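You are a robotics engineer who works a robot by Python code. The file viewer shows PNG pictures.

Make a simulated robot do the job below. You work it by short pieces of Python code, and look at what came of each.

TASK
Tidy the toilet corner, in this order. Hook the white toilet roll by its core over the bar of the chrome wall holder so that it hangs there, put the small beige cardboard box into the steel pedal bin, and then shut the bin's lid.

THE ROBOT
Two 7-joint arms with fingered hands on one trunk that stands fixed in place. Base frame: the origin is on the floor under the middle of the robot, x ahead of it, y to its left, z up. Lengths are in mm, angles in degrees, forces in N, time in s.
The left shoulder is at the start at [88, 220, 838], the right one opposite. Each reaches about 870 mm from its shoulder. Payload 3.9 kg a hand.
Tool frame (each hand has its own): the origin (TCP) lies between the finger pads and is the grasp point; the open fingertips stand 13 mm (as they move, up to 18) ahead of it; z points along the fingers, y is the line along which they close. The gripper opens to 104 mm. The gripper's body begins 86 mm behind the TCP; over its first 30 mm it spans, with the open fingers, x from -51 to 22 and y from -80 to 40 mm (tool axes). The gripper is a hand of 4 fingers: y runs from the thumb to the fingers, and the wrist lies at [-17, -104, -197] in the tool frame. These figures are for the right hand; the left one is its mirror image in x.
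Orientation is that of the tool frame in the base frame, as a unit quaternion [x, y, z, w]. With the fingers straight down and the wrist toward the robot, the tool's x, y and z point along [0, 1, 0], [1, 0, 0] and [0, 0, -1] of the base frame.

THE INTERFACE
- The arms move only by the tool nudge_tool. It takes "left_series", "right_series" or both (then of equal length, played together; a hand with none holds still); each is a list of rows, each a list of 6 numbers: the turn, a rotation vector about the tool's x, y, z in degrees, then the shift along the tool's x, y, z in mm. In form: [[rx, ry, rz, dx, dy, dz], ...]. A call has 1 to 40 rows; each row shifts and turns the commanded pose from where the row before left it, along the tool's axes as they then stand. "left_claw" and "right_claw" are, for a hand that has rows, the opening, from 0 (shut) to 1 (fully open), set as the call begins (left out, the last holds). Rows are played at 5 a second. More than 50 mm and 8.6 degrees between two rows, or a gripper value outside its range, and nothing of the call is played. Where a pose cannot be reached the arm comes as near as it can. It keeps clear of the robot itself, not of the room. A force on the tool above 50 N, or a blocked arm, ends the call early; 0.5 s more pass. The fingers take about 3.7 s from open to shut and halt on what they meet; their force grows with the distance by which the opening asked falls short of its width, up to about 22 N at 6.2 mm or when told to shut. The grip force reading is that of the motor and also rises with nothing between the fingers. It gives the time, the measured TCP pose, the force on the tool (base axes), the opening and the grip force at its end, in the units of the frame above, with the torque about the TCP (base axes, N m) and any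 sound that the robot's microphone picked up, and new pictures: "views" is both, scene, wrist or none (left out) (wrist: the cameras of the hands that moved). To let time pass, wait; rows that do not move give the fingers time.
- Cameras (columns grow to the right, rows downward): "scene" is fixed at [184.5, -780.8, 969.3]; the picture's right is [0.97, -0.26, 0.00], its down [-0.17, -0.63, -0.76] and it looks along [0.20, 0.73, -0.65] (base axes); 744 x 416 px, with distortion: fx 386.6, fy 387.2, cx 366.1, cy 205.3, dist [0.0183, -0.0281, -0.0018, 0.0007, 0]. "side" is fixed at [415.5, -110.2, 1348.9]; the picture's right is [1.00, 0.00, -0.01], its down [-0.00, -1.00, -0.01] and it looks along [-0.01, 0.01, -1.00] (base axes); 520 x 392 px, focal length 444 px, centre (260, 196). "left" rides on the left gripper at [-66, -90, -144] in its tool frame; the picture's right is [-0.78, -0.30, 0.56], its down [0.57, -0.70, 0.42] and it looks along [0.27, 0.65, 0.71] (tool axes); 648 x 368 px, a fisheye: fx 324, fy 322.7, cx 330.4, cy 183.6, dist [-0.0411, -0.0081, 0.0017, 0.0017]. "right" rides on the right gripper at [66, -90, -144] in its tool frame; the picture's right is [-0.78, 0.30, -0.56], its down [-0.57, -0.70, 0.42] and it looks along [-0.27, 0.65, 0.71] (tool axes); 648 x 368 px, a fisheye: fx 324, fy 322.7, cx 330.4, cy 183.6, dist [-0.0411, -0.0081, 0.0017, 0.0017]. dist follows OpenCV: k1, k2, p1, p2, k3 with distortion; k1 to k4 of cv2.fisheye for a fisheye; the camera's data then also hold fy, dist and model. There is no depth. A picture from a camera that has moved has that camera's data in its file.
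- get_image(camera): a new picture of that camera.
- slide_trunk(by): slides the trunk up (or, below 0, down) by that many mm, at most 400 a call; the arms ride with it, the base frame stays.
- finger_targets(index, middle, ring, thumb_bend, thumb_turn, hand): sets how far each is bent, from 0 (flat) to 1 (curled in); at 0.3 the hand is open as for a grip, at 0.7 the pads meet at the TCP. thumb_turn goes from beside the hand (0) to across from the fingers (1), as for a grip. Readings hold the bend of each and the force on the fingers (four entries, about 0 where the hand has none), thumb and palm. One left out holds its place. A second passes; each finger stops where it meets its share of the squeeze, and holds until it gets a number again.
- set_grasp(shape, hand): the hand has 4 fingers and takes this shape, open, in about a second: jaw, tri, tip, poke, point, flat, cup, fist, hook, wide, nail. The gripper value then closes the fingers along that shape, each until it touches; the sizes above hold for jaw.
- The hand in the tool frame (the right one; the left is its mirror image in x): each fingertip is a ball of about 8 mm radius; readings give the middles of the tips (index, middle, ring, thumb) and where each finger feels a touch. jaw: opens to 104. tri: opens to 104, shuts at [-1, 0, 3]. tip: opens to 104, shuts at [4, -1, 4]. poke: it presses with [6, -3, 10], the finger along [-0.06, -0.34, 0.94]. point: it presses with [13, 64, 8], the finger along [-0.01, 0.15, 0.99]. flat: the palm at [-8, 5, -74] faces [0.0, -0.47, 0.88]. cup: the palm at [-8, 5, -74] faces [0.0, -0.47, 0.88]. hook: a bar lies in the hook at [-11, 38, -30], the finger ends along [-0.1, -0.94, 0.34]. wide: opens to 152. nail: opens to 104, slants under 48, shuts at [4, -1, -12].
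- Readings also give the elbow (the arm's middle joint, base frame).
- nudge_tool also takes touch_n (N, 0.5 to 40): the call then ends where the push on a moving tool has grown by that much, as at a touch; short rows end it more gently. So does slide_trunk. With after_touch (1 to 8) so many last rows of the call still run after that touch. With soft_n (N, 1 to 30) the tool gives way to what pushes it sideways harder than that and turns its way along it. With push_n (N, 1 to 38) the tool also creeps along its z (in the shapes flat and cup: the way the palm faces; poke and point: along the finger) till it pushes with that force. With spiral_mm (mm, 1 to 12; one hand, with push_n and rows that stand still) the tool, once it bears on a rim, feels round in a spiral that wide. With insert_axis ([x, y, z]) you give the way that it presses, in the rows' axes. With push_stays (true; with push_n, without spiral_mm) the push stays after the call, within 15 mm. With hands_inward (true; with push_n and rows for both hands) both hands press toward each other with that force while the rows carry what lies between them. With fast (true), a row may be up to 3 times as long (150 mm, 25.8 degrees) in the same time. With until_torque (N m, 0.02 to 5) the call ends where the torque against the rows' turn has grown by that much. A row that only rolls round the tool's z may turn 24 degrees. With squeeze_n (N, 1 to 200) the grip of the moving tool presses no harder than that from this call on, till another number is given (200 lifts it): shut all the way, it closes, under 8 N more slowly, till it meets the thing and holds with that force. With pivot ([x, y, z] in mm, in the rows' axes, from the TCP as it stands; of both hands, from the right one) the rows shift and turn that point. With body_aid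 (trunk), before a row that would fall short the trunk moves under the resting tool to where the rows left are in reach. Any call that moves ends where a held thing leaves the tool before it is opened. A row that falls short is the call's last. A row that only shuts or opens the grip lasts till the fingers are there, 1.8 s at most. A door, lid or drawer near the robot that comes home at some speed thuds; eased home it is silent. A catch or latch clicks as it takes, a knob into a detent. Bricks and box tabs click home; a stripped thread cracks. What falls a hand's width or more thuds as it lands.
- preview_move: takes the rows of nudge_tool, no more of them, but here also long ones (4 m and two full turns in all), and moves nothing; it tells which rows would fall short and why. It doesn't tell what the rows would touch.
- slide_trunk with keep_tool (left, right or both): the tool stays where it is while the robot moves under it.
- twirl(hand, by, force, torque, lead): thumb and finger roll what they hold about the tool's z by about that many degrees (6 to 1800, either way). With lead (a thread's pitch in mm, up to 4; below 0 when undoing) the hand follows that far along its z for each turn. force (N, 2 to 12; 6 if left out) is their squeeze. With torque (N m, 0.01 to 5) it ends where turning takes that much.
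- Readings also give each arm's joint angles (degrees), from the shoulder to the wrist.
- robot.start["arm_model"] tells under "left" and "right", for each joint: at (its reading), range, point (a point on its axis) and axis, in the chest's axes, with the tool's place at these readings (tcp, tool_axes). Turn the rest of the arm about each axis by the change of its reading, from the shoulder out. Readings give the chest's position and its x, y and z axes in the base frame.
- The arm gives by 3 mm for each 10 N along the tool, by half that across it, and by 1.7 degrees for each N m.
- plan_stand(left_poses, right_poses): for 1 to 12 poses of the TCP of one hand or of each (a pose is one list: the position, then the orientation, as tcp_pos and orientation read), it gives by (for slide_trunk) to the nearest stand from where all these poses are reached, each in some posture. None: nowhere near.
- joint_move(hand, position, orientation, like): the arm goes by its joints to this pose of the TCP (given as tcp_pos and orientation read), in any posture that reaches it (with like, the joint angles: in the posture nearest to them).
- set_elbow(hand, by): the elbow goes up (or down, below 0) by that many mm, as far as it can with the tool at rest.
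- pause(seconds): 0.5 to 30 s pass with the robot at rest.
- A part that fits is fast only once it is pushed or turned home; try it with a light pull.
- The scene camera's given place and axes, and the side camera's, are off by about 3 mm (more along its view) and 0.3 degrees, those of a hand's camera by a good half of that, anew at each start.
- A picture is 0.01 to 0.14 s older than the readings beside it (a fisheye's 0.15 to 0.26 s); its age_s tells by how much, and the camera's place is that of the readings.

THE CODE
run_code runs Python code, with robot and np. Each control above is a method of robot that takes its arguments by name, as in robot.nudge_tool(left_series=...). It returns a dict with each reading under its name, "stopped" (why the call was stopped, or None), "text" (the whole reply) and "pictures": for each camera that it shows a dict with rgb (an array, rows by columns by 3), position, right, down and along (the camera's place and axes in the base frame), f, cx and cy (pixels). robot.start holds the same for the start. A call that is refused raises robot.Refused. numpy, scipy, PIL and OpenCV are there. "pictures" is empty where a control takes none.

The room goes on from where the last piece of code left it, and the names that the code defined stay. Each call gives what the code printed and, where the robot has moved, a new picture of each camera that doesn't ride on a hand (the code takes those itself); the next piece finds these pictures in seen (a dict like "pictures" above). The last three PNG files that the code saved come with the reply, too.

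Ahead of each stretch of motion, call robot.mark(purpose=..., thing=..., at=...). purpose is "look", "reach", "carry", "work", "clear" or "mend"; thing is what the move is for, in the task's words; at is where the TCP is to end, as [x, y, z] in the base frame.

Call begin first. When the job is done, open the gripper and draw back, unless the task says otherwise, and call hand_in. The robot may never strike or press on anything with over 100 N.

Request:
begin()

```text
The code runs in /workdir/runs/start0.
t: 0.0
left_tcp_pos: [529.5, 90.8, 776.1]
left_orientation: [0.707, 0.707, 0.0, 0.001]
left_contact_force: [0.0, 0.3, 0.0]
left_moment: [0.01, 0.03, 0.0]
left_opening: 103.7
left_gripper_force: 0.0
left_shape: jaw
left_bend: [0.3, 0.3, 0.3, 0.3, 0.98]
left_finger forces: [0.1, 0.0, 0.0, 0.1, 0.1, 0.0]
left_fingertips: [[-12.1, 58.9, 2.4], [10.6, 59.4, 4.0], [35.4, 60.2, 0.4], [0.1, -60.6, 1.3]]
left_joint angles: [62.0, 51.5, -36.7, 127.7, 55.8, -106.6, 70.1]
left_elbow: [320.0, 390.0, 790.3]
right_tcp_pos: [508.4, -330.9, 688.2]
right_orientation: [0.707, 0.707, 0.0, 0.0]
right_contact_force: [-0.3, 0.8, -0.2]
right_moment: [0.01, 0.01, -0.02]
right_opening: 103.7
right_gripper_force: 0.0
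right_shape: jaw
right_bend: [0.3, 0.3, 0.3, 0.3, 0.98]
right_finger forces: [0.0, 0.1, 0.1, 0.0, 0.1, 0.0]
right_fingertips: [[12.9, 58.2, 3.3], [-10.8, 59.8, 4.4], [-34.7, 59.0, 0.4], [0.3, -60.1, 0.6]]
right_joint angles: [8.2, 126.1, -14.0, 134.0, 81.0, -36.0, 56.4]
right_elbow: [89.0, -457.2, 994.8]
trunk travel left (down, up): [-281.0, 659.0]
chest position: [-0.5, -0.9, 828.8]
chest axes: [[1.0, 0.0, -0.0001], [0.0, 1.0, 0.0001], [0.0001, -0.0001, 1.0]]
at 0 s; pictures: scene, side
```

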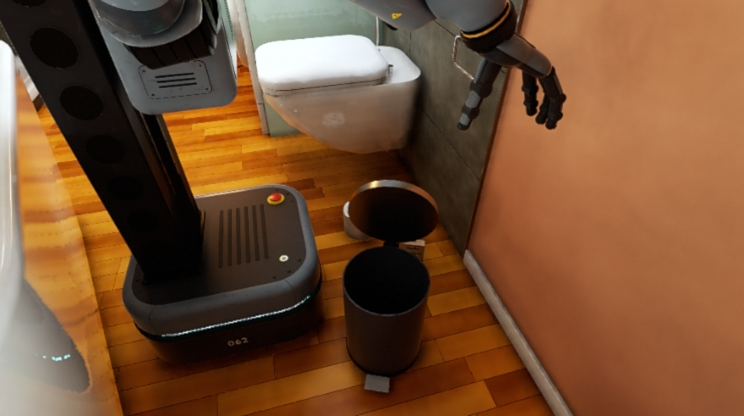

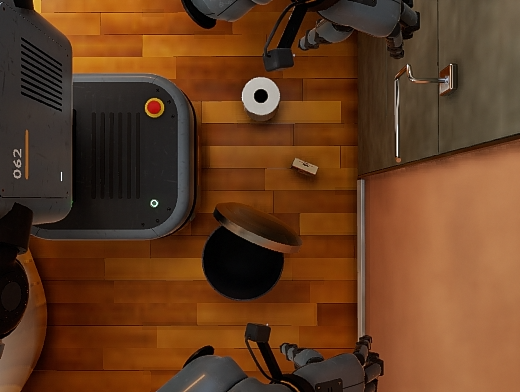

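```python
from PIL import Image
import cv2, json
print(robot.start.keys())
print(robot.start['arm_model'])
def save(p,name,scale=2,crop=None):
    im=Image.fromarray(p['rgb'])
    if crop: im=im.crop(crop)
    im=im.resize((int(im.width*scale),int(im.height*scale)),Image.LANCZOS)
    im.save(name)
P={}
for c in ['scene','side','left','right']:
    r=robot.get_image(camera=c)
    P[c]=r['pictures'][c]
    print(c,{k:v for k,v in P[c].items() if k!='rgb'})
P0=dict(P)
save(P['side'],'side.png',3)
save(P['left'],'left.png',2)
save(P['right'],'right.png',2)
```

```text
dict_keys(['stopped', 'text', 't', 'left_tcp_pos', 'left_orientation', 'left_contact_force', 'left_moment', 'left_opening', 'left_gripper_force', 'left_shape', 'left_bend', 'left_finger forces', 'left_fingertips', 'left_joint angles', 'left_elbow', 'right_tcp_pos', 'right_orientation', 'right_contact_force', 'right_moment', 'right_opening', 'right_gripper_force', 'right_shape', 'right_bend', 'right_finger forces', 'right_fingertips', 'right_joint angles', 'right_elbow', 'trunk travel left (down, up)', 'chest position', 'chest axes', 'pictures', 'arm_model'])
{'left': {'at': [62.0, 51.54, -36.68, 127.66, 55.8, -106.63, 70.1], 'range': [[-66.0, 170.0], [-23.0, 147.0], [-147.0, 147.0], [2.0, 144.0], [-164.0, 164.0], [-115.0, 115.0], [-172.0, 172.0]], 'point': [[69.9, 153.6, 0.1], [88.0, 219.9, 10.5], [151.3, 276.6, -7.2], [318.9, 390.0, -37.0], [358.0, 295.6, 11.4], [424.6, 107.8, 144.7], [457.7, 107.8, 100.8]], 'axis': [[0.0, -0.9554, -0.2955], [0.4693, -0.2609, 0.8436], [-0.729, -0.6536, 0.2035], [0.1193, -0.414, -0.9025], [-0.0881, 0.9009, -0.4249], [-0.7509, -0.3404, -0.566], [-0.6019, 0.0, 0.7986]], 'slides': [False, False, False, False, False, False, False], 'tcp': [529.1, 91.0, -51.8], 'tool_axes': [[0.0,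 1.0, -0.0001], [1.0, 0.0, 0.0001], [0.0001, -0.0001, -1.0]]}, 'right': {'at': [8.23, 126.13, -14.0, 133.96, 81.02, -35.98, 56.42], 'range': [[-66.0, 170.0], [-23.0, 147.0], [-147.0, 147.0], [2.0, 144.0], [-164.0, 164.0], [-115.0, 115.0], [-172.0, 172.0]], 'point': [[69.9, -153.5, 0.1], [72.8, -222.9, 0.3], [68.8, -293.1, 51.2], [88.9, -459.8, 168.1], [190.0, -425.9, 130.3], [404.0, -346.7, 56.8], [437.2, -346.7, 12.9]], 'axis': [[0.0, -0.9553, 0.2956], [-0.9897, -0.0423, -0.137], [-0.0466, -0.8087, 0.5864], [0.1079, 0.5796, 0.8077], [0.7471, 0.4888, -0.4505], [0.6647, -0.5536, 0.5018], [0.6022, -0.0006, -0.7984]], 'slides': [False, False, False, False, False, False, False], 'tcp': [508.6, -330.0, -139.7], 'tool_axes': [[0.0008, 1.0, -0.0001], [1.0, -0.0008, 0.0005], [0.0005, -0.0001, -1.0]]}}
scene {'position': array([ 184.5, -780.8,  969.3]), 'right': array([ 0.9663, -0.2575,  0.    ]), 'down': array([-0.1681, -0.6309, -0.7574]), 'along': array([ 0.195 ,  0.7319, -0.6529]), 'f': 386.6, 'cx': 366.1, 'cy': 205.3, 'fy': 387.2, 'dist': array([ 0.0183, -0.0281, -0.0018,  0.0007,  0.    ]), 'model': 'radial', 'age_s': 0.05}
side {'position': array([ 415.5, -110.2, 1348.9]), 'right': array([ 1.    ,  0.    , -0.0077]), 'down': array([-1.0e-04, -1.0e+00, -8.9e-03]), 'along': array([-0.0077,  0.0089, -0.9999]), 'f': 444.0, 'cx': 260.0, 'cy': 196.0, 'age_s': 0.037}
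left {'position': array([440.4,  23.4, 920.3]), 'right': array([-0.2958, -0.7763, -0.5566]), 'down': array([-0.7005,  0.5724, -0.4263]), 'along': array([ 0.6495,  0.2638, -0.7131]), 'f': 324.0, 'cx': 330.4, 'cy': 183.6, 'fy': 322.7, 'dist': array([-0.0411, -0.0081,  0.0017,  0.0017]), 'model': 'fisheye', 'age_s': 0.18}
right {'position': array([ 419.5, -263.4,  831.6]), 'right': array([ 0.2961, -0.7757,  0.5573]), 'down': array([-0.7022, -0.5723, -0.4236]), 'along': array([ 0.6475, -0.2659, -0.7141]), 'f': 324.0, 'cx': 330.4, 'cy': 183.6, 'fy': 322.7, 'dist': array([-0.0411, -0.0081,  0.0017,  0.0017]), 'model': 'fisheye', 'age_s': 0.251}
at 0 s; pictures: side.png, left.png, right.png
```

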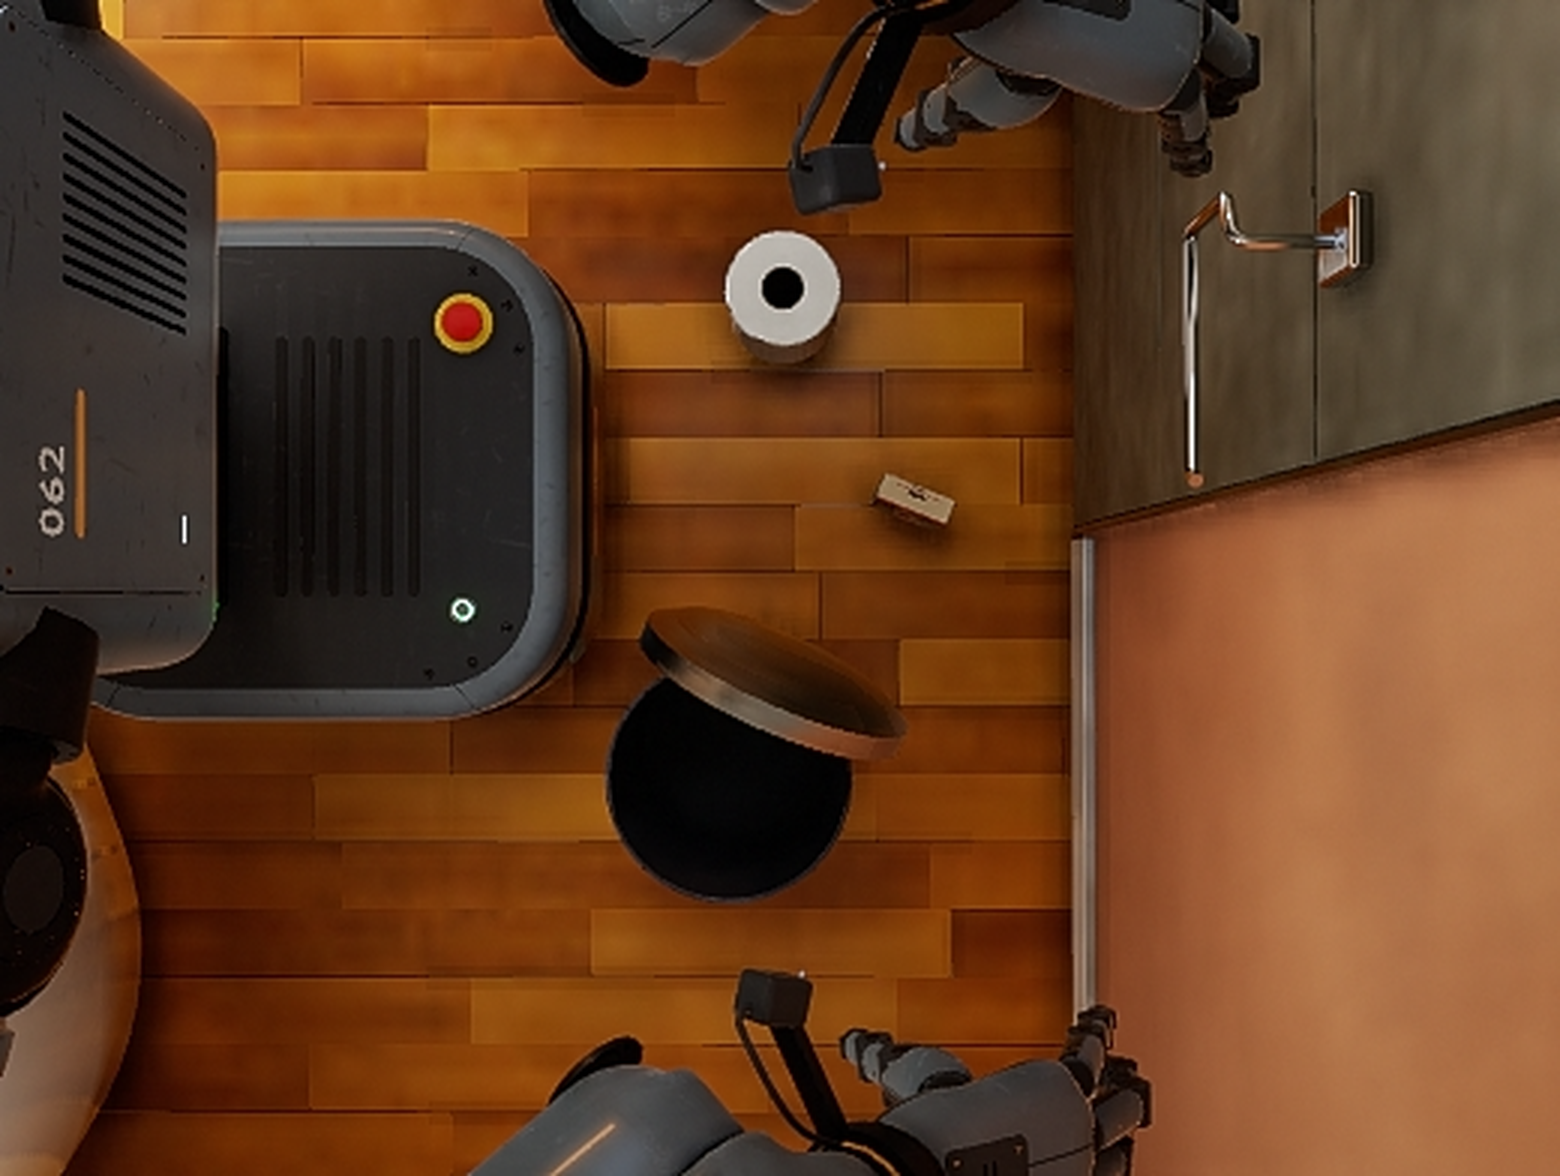

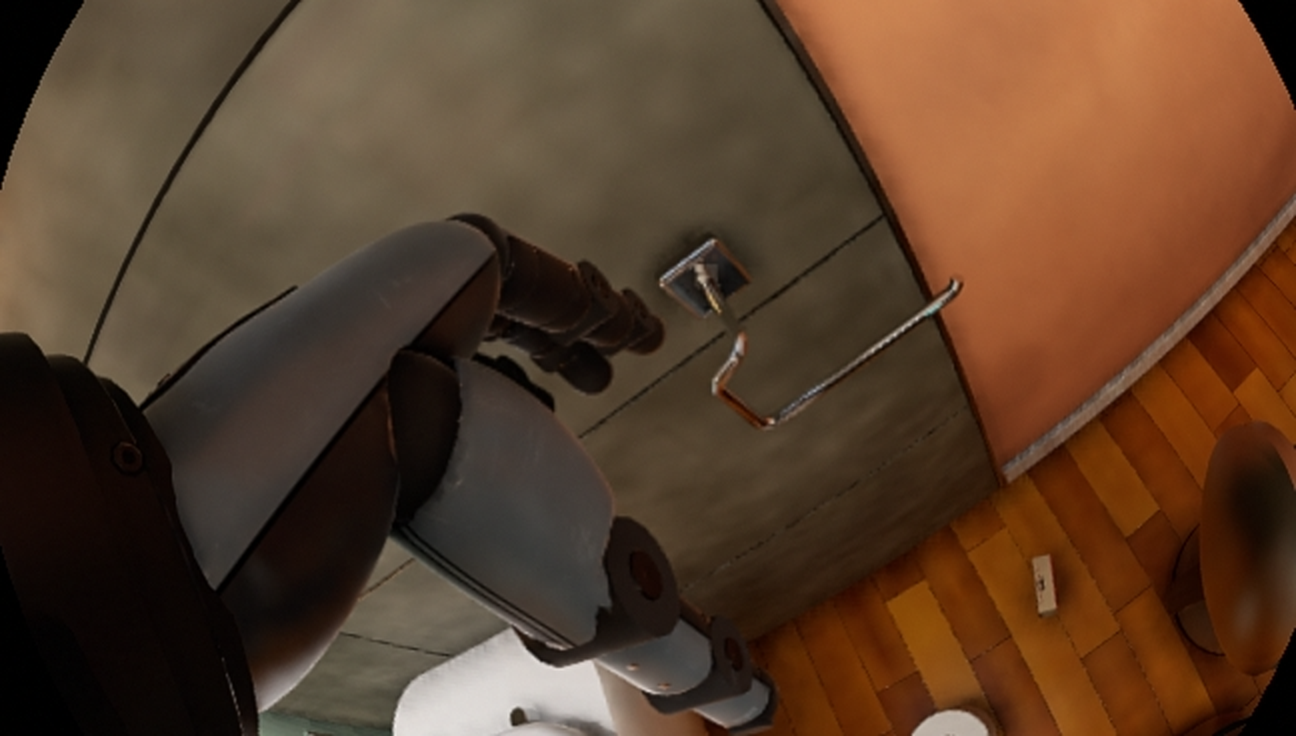

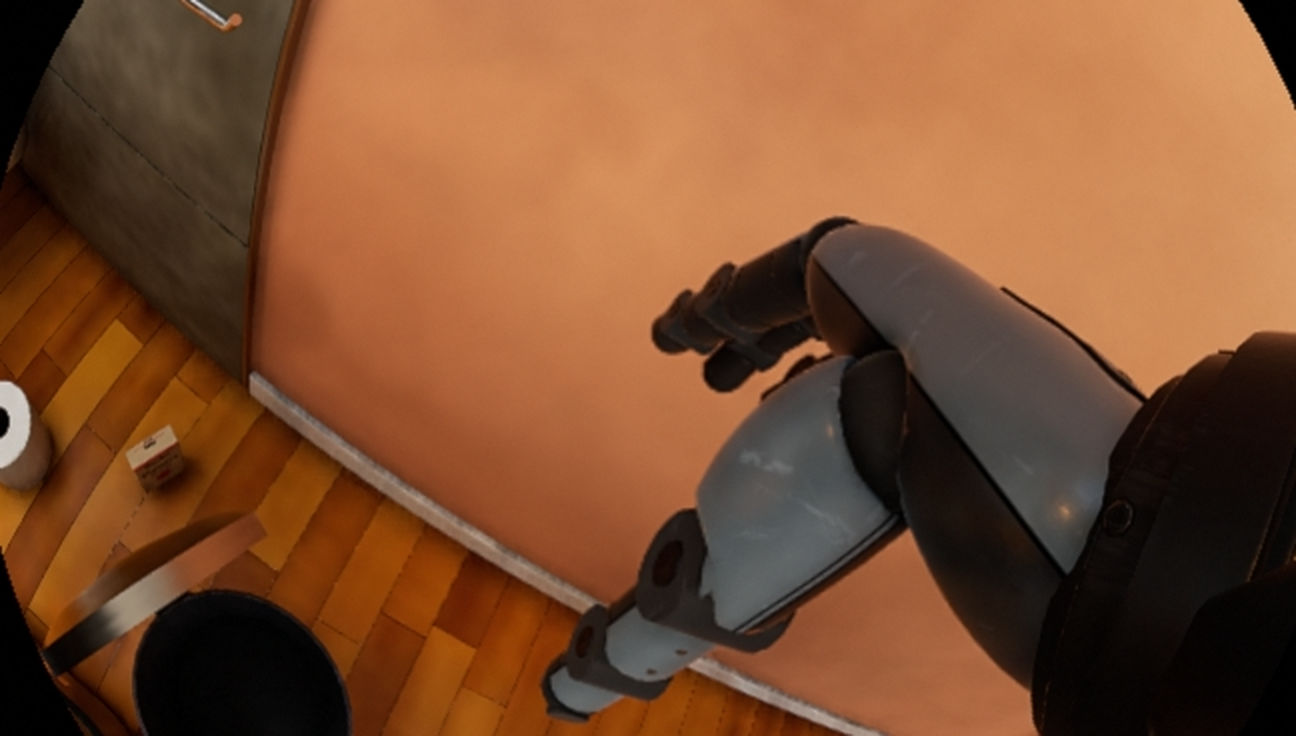

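```python
from scipy.spatial.transform import Rotation as Rot
def ray(p,u,v):
    f=p['f']; fy=p.get('fy',f); K=np.array([[f,0,p['cx']],[0,fy,p['cy']],[0,0,1.]])
    pt=np.array([[[u,v]]],float)
    m=p.get('model')
    if m=='fisheye': x,y=cv2.fisheye.undistortPoints(pt,K,np.array(p['dist'],float))[0,0]
    elif m=='radial': x,y=cv2.undistortPoints(pt,K,np.array(p['dist'],float))[0,0]
    else: x,y=(u-p['cx'])/f,(v-p['cy'])/fy
    d=x*np.array(p['right'])+y*np.array(p['down'])+np.array(p['along'])
    return np.array(p['position'],float),d/np.linalg.norm(d)
def proj(p,X):
    X=np.atleast_2d(np.array(X,float))-p['position']
    c=np.stack([X@p['right'],X@p['down'],X@p['along']],1)
    f=p['f']; fy=p.get('fy',f); K=np.array([[f,0,p['cx']],[0,fy,p['cy']],[0,0,1.]])
    m=p.get('model')
    if m=='fisheye': return cv2.fisheye.projectPoints(c[None],np.zeros(3),np.zeros(3),K,np.array(p['dist'],float))[0][0]
    d=np.array(p['dist'],float) if m=='radial' else np.zeros(5)
    return cv2.projectPoints(c,np.zeros(3),np.zeros(3),K,d)[0][:,0]
def onz(p,u,v,z):
    o,d=ray(p,u,v); return o+d*(z-o[2])/d[2]
def tri(*obs):
    A=np.zeros((3,3));b=np.zeros(3);rs=[]
    for p,u,v in obs:
        o,d=ray(p,u,v);M=np.eye(3)-np.outer(d,d);A+=M;b+=M@o;rs.append((o,M))
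    X=np.linalg.solve(A,b)
    return X.round(1),[round(float(np.linalg.norm(M@(X-o))),1) for o,M in rs]
from PIL import ImageDraw
def zoom(p,box,s=8,step=10,pts=None,gamma=1.0):
    a=p['rgb']
    if gamma!=1: a=(255*(a/255.)**gamma).astype(np.uint8)
    im=Image.fromarray(a).crop(box); im=im.resize((im.width*s,im.height*s),Image.BICUBIC)
    d=ImageDraw.Draw(im)
    for u in range((box[0]//step+1)*step,box[2],step):
        x=(u-box[0]+.5)*s; d.line([x,0,x,8],fill=(0,255,255)); d.text((x-8,9),str(u),fill=(0,255,255))
        for v in range((box[1]//step+1)*step,box[3],step):
            y=(v-box[1]+.5)*s; d.ellipse([x-1,y-1,x+1,y+1],fill=(0,255,255))
    for v in range((box[1]//step+1)*step,box[3],step):
        y=(v-box[1]+.5)*s; d.line([0,y,8,y],fill=(0,255,255)); d.text((10,y-5),str(v),fill=(0,255,255))
    if pts is not None:
        for u,v in proj(p,pts):
            x=(u-box[0]+.5)*s;y=(v-box[1]+.5)*s; d.ellipse([x-1.5,y-1.5,x+1.5,y+1.5],fill=(0,255,0))
    return im
def cat(ims,name):
    W=sum(i.width for i in ims);H=max(i.height for i in ims);o=Image.new('RGB',(W,H));x=0
    for i in ims:o.paste(i,(x,0));x+=i.width
    o.save(name)
cat([zoom(P['side'],(380,50,470,175),7),zoom(P['left'],(320,105,495,225),6)],'a.png')
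cat([zoom(P['scene'],(435,20,505,100),8),zoom(P['right'],(75,0,145,40),10)],'b.png')
cat([zoom(P['scene'],(325,165,465,405),5,gamma=.6),zoom(P['side'],(190,65,330,310),5,gamma=.6)],'c.png')
```

```text
at 0 s; pictures: a.png, b.png, c.png
```

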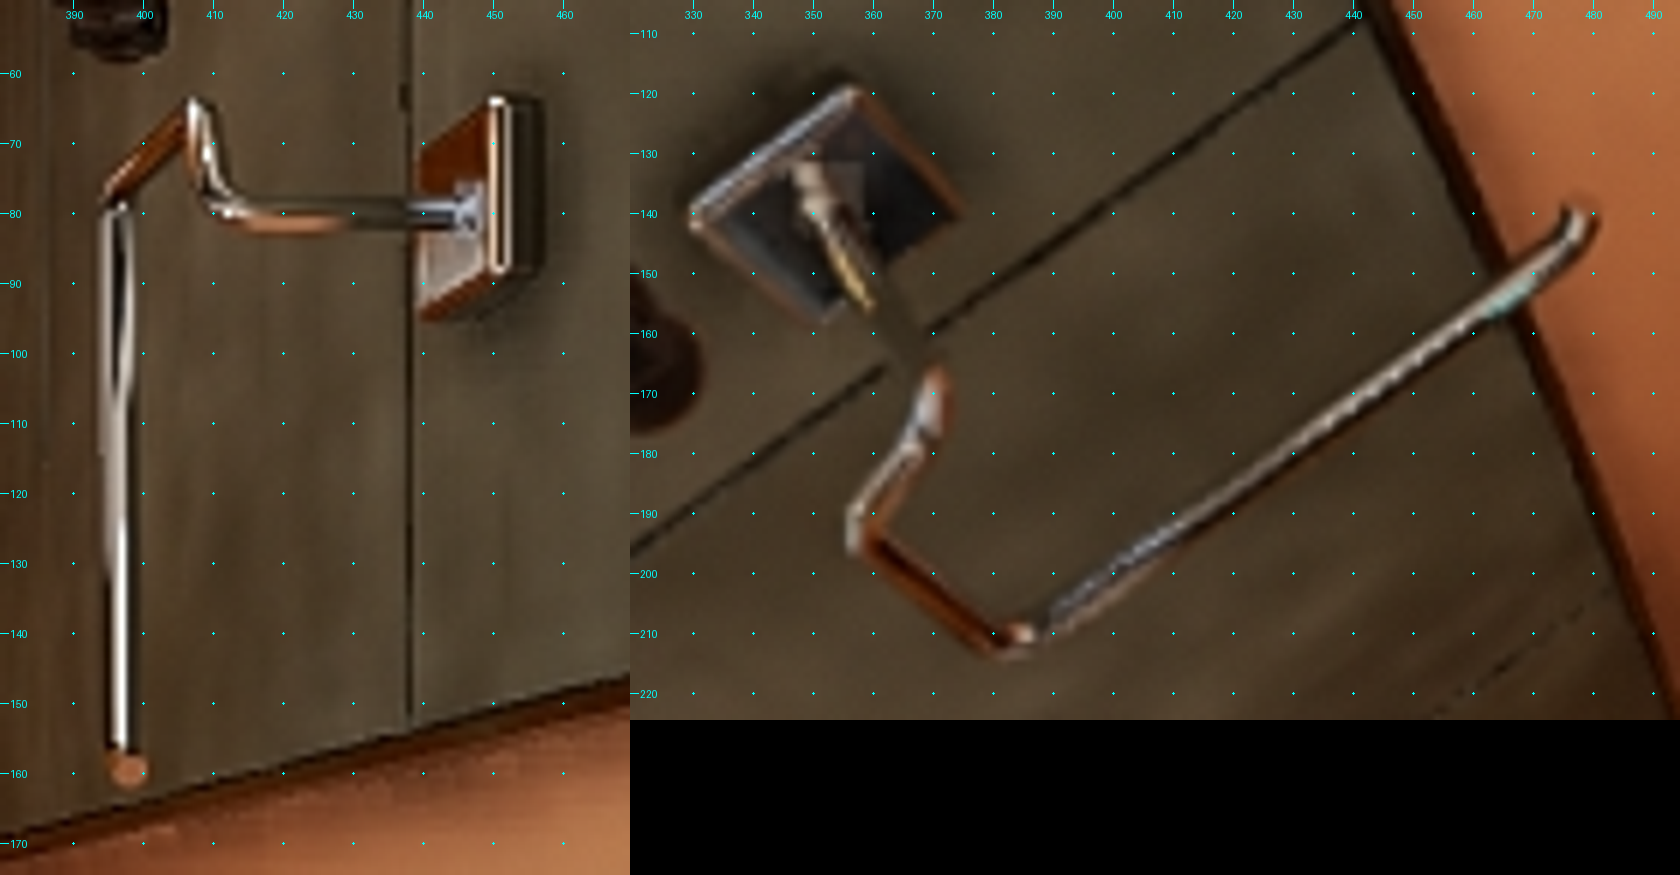

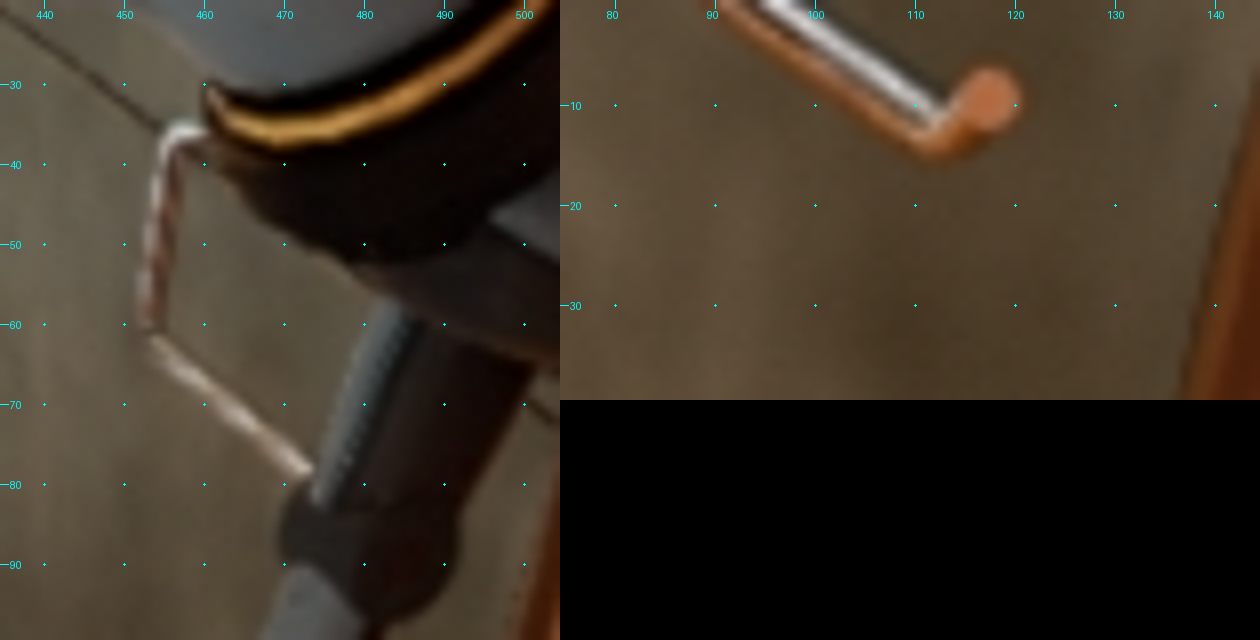

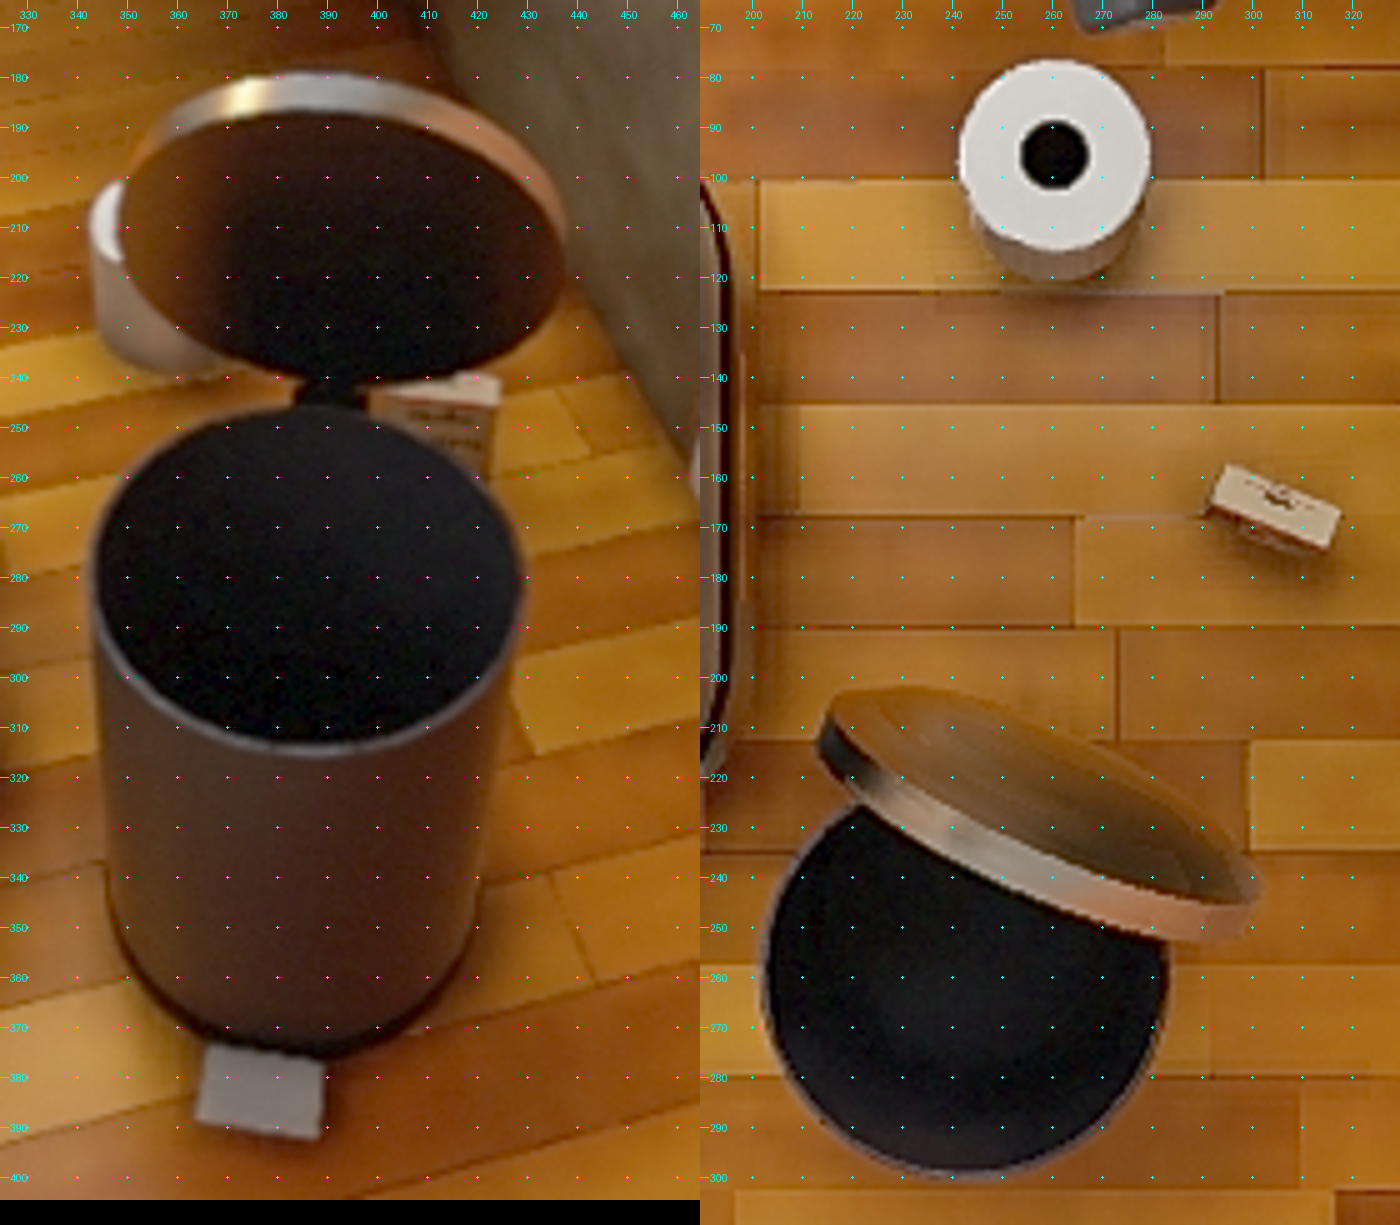

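```python
S,L,R_,C=P['side'],P['left'],P['right'],P['scene']
print('tip',tri((S,397.8,159.6),(L,478,140.3),(R_,117.5,9.3)))
print('tip L R',tri((L,478,140.3),(R_,117.5,9.3)))
print('tip bend',tri((L,475.5,146.5),(R_,112,12.8)))
print('root',tri((S,396,78),(L,382,211.5),(C,453.3,61.5)))
print('upper',tri((S,407.5,65),(L,358,193.5),(C,456,36.5)))
print('elbow',tri((S,410,80),(L,370,168)))
print('plate TL',tri((S,450,63.5),(L,329.5,141.5)), tri((S,450,88.5),(L,357,119.5)))
print('wall', onz(S,358,100,0),onz(S,358,176,0),onz(S,357.5,250,0))
print('roll',onz(S,260.5,95.5,100),onz(S,241.3,95.5,100),onz(S,279.7,95.5,100),onz(S,253.5,95.5,100),onz(S,267.5,95.5,100), onz(S,260.5,121,0))
cat([zoom(R_,(0,180,110,255),8,gamma=.6),zoom(L,(440,265,550,368),8,gamma=.6)],'a.png')
cat([zoom(S,(280,145,330,190),14,5,gamma=.6),zoom(S,(235,70,290,125),14,5,gamma=.6)],'b.png')
cat([zoom(R_,(10,240,190,368),6,gamma=.6),zoom(L,(570,200,648,350),6,gamma=.6)],'c.png')
```

```text
tip (array([639.3, -44.7, 612.5]), [1.8, 1.5, 1.0])
tip L R (array([640.4, -45.3, 612. ]), [0.8, 0.8])
tip bend (array([638.9, -39.2, 605.4]), [1.7, 1.7])
root (array([638.6,  92.4, 610.6]), [2.5, 1.0, 1.9])
upper (array([637.4,  94.7, 668.6]), [2.2, 1.4, 1.8])
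elbow (array([630.5,  65.2, 697.1]), [0.6, 0.6])
plate TL (array([686.7,  87.4, 703. ]), [0.7, 0.7]) (array([685.6,  50.6, 705.1]), [0.6, 0.6])
wall [702.96617735 193.55791696   0.        ] [702.5057073  -37.52064575   0.        ] [ 700.54619603 -261.84480172    0.        ]
roll [407.3008918  184.22543022 100.        ] [353.15963397 184.32370561 100.        ] [461.40603044 184.12722039 100.        ] [387.56607718 184.26125219 100.        ] [427.03090542 184.18961696 100.        ] [406.64115975 130.04305706   0.        ]
at 0 s; pictures: a.png, b.png, c.png
```

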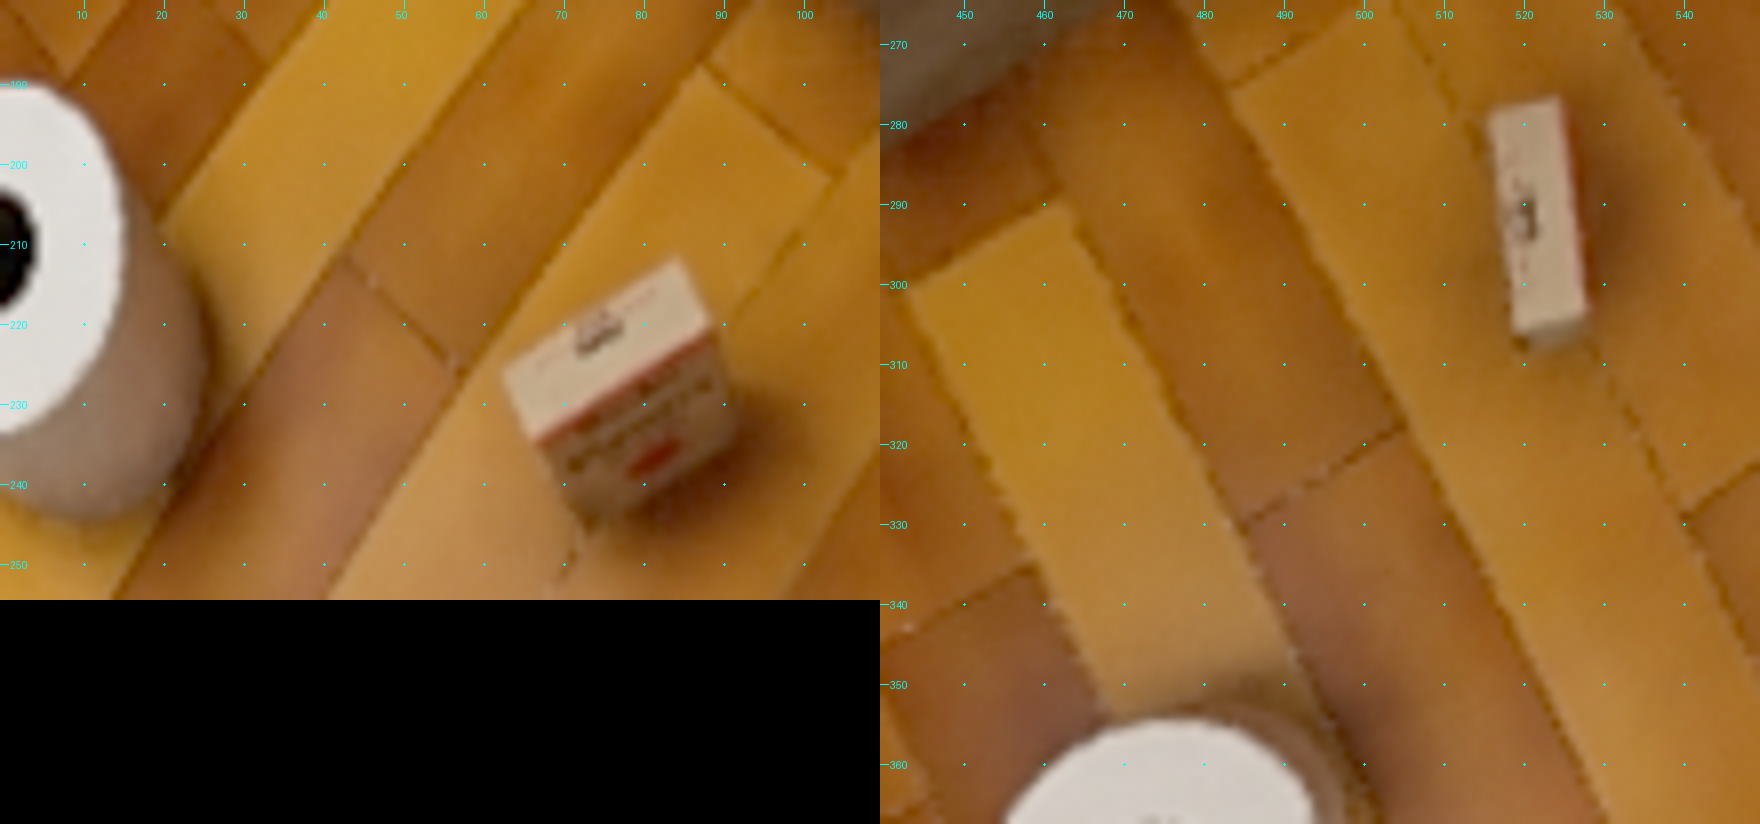

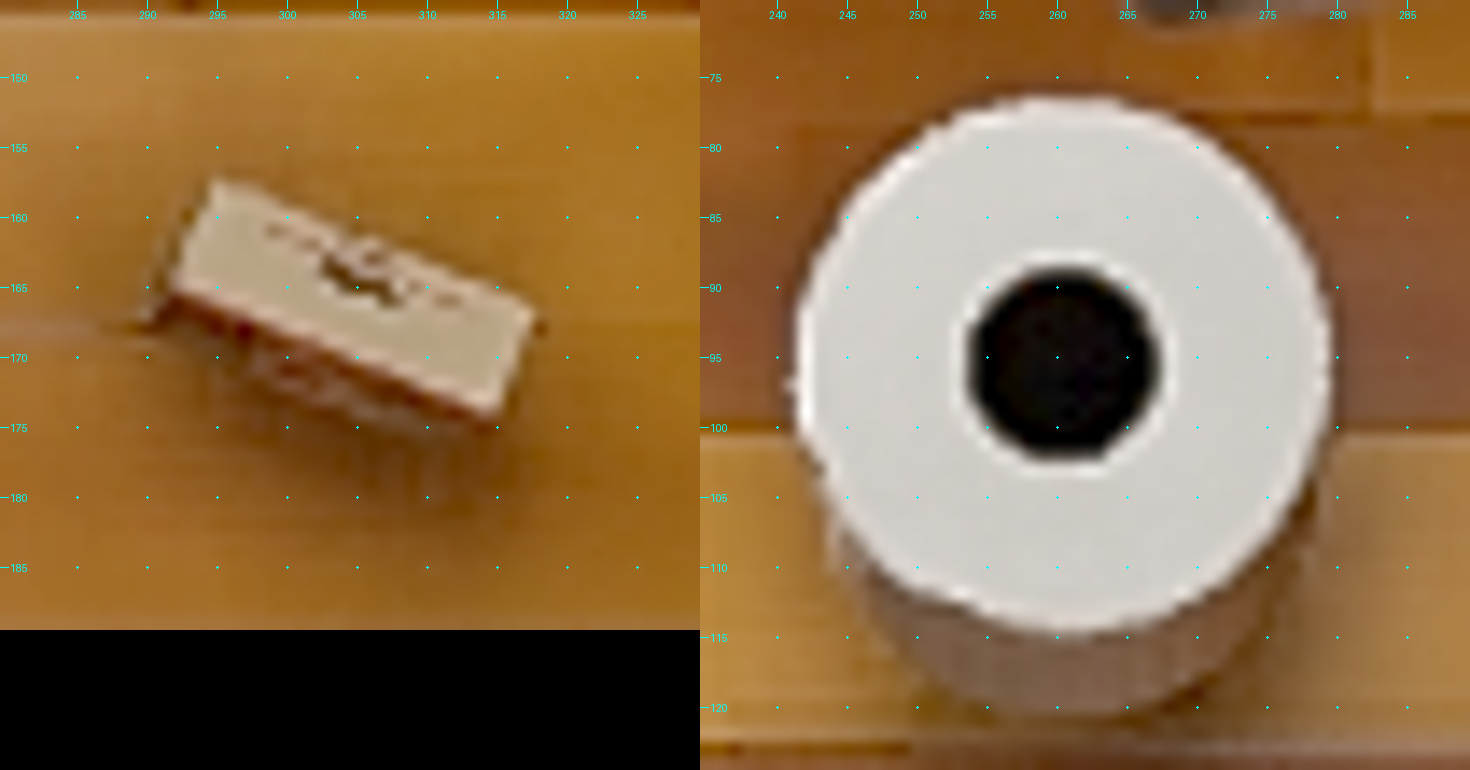

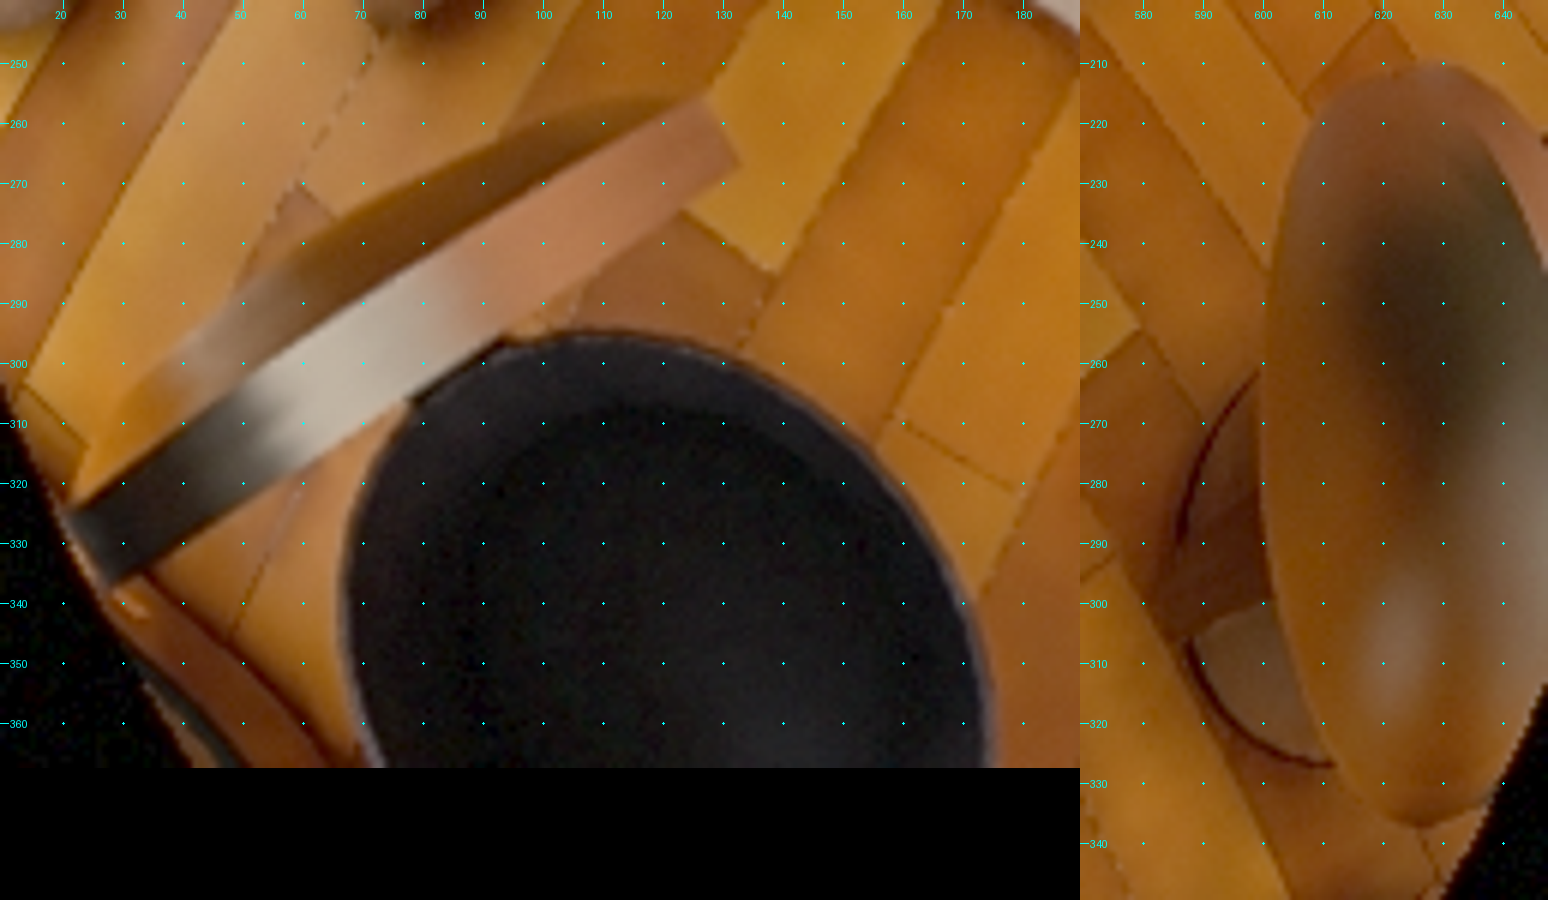

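```python
from scipy.optimize import least_squares
bc=[tri((S,294.8,157),(R_,62,226),(L,518.5,306)),
tri((S,318,166.3),(R_,84.3,211.5),(L,515.3,278)),
tri((S,315,174.3),(R_,88.8,220),(L,524.6,276.3),(C,424.5,245.5)),
tri((S,291.6,165.2),(R_,66.3,234.8),(L,528,303.6))]
for b in bc:print(b)
print('box bottom',onz(R_,73,245.5,0),onz(R_,92.5,233,0))
# roll
top=[(S,241.2,95.5),(S,279.7,95.5),(S,260.5,76.2),(S,260.5,114.8),(R_,15,210),(R_,3,189.8),(R_,0,233.6),(R_,10,226.3),(R_,10,194),(L,476,354),(L,460,361),(L,490,360),(C,342.5,209.5)]
def f(x):
    return [np.linalg.norm(onz(p,u,v,x[2])[:2]-x[:2])-x[3] for p,u,v in top]
s=least_squares(f,[407,184,100,54]);print('roll',s.x,np.round(s.fun,1))
rim=[(S,201.5,259),(S,242,300),(S,283.8,259),(S,213.5,288),(S,272,288),(C,342,280),(C,429.8,282),(C,387,316),(C,387,245.3),(R_,65.5,342),(R_,110,294.5),(R_,175.5,360),(R_,150,311)]
def f(x):
    return [np.linalg.norm(onz(p,u,v,x[2])[:2]-x[:2])-x[3] for p,u,v in rim]
s=least_squares(f,[370,-250,280,100]);print('bin',s.x,np.round(s.fun,1))
print('pedal',[onz(C,u,v,20).round() for u,v in [(366,373.5),(389.3,377),(388,392),(363.7,388.5)]])
print('base', onz(S,195,150,200),onz(S,200,150,50), onz(S,150,74,200), onz(S,150,238,200))
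print('estop',tri((S,154.3,107.3),(C,275.5,198)), tri((S,154,203),(C,283.5,258.5)))
cat([zoom(C,(230,0,560,200),4,20,gamma=.6)],'a.png')
```

```text
(array([506.3,   8.8,  97.6]), [3.1, 1.0, 2.2])
(array([571. , -18.2, 103.5]), [3.4, 1.2, 3.3])
(array([562.3, -41. , 107.4]), [3.6, 1.5, 0.6, 3.2])
(array([497. , -14.5, 101.8]), [3.0, 1.1, 1.9])
box bottom [499.29344408 -13.27574929   0.        ] [561.63662198 -39.20188412   0.        ]
roll [409.79676836 184.28760867  91.61068215  54.5754713 ] [ 2.8 -2.6  2.3 -1.6 -0.1  0.4 -0.1 -0.1  0.4  1.7 -1.   1.8 -4. ]
bin [ 367.20059065 -254.93303674  275.81343268   98.52057299] [ 2.8 -1.8 -1.   0.6 -1.9 -3.   3.3  1.5  1.2 -0.8 -0.3 -0.1 -0.5]
pedal [array([ 302., -338.,   20.]), array([ 356., -361.,   20.]), array([ 342., -395.,   20.]), array([ 287., -372.,   20.])]
base [238.08923994  19.33380033 200.        ] [229.60146338  36.2329652   50.        ] [120.73501788 217.17178544 200.        ] [ 121.66266914 -208.7694286   200.        ]
estop (array([149.7, 117.7, 257. ]), [3.5, 3.5]) (array([ 148.7, -118.4,  254.6]), [3.3, 3.3])
at 0 s; pictures: a.png
```

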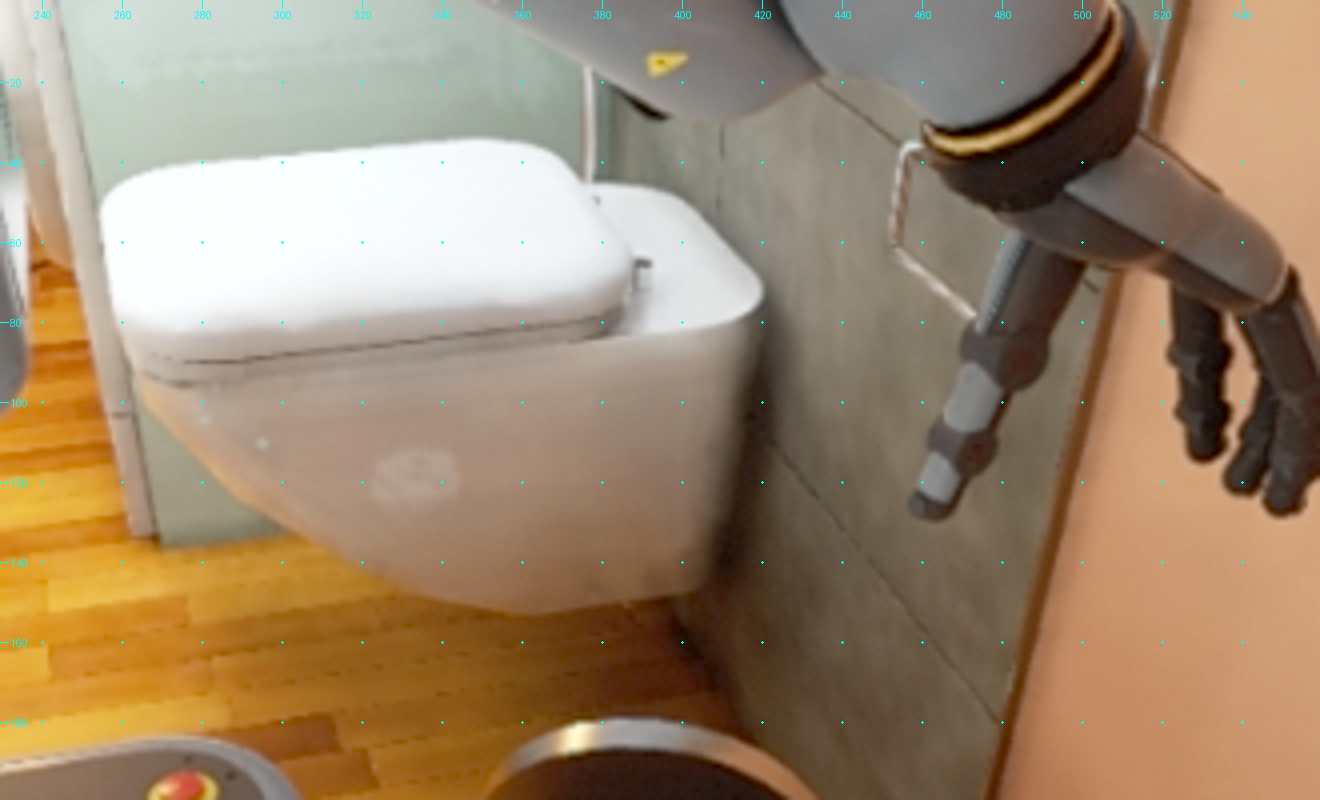

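```python
cat([zoom(C,(440,0,580,140),7,10,gamma=.6),zoom(S,(230,310,400,392),6,10,gamma=.6)],'a.png')
cat([zoom(R_,(250,90,520,368),4,20,gamma=.5)],'b.png')
r=robot.preview_move(right_series=[[0,0,0,100,-50,0]])
print(r.keys()); print(r['text'])
print('toilet', [onz(C,u,v,400).round() for u,v in [(262,90),(275,96),(330,89),(385,84),(410,81),(420,72)]])
print([onz(L,u,v,400).round() for u,v in [(256,315),(300,335),(305,365),(200,350)]])
```

```text
dict_keys(['stopped', 'text', 'right hand would fall short', 'right fingertips at the last pose, as now bent (base frame)', 'pictures'])
right hand would fall short: row 1 (row 1: joint 2, 4 at its end (1 is at the shoulder); short by 37.0 mm and 0.0 degrees; another posture of the arm reaches the last pose; with body_aid the robot looks for a place from which the rows are in reach)
right fingertips at the last pose, as now bent (base frame): [[518.0, -218.0, 685.0], [519.0, -241.0, 684.0], [518.0, -265.0, 688.0], [399.0, -230.0, 687.0]]
toilet [array([165., 533., 400.]), array([204., 475., 400.]), array([392., 482., 400.]), array([587., 472., 400.]), array([681., 473., 400.]), array([745., 540., 400.])]
[array([721., 510., 400.]), array([630., 403., 400.]), array([566., 413., 400.]), array([703., 755., 400.])]
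at 0 s; pictures: scene, side, a.png, b.png
```

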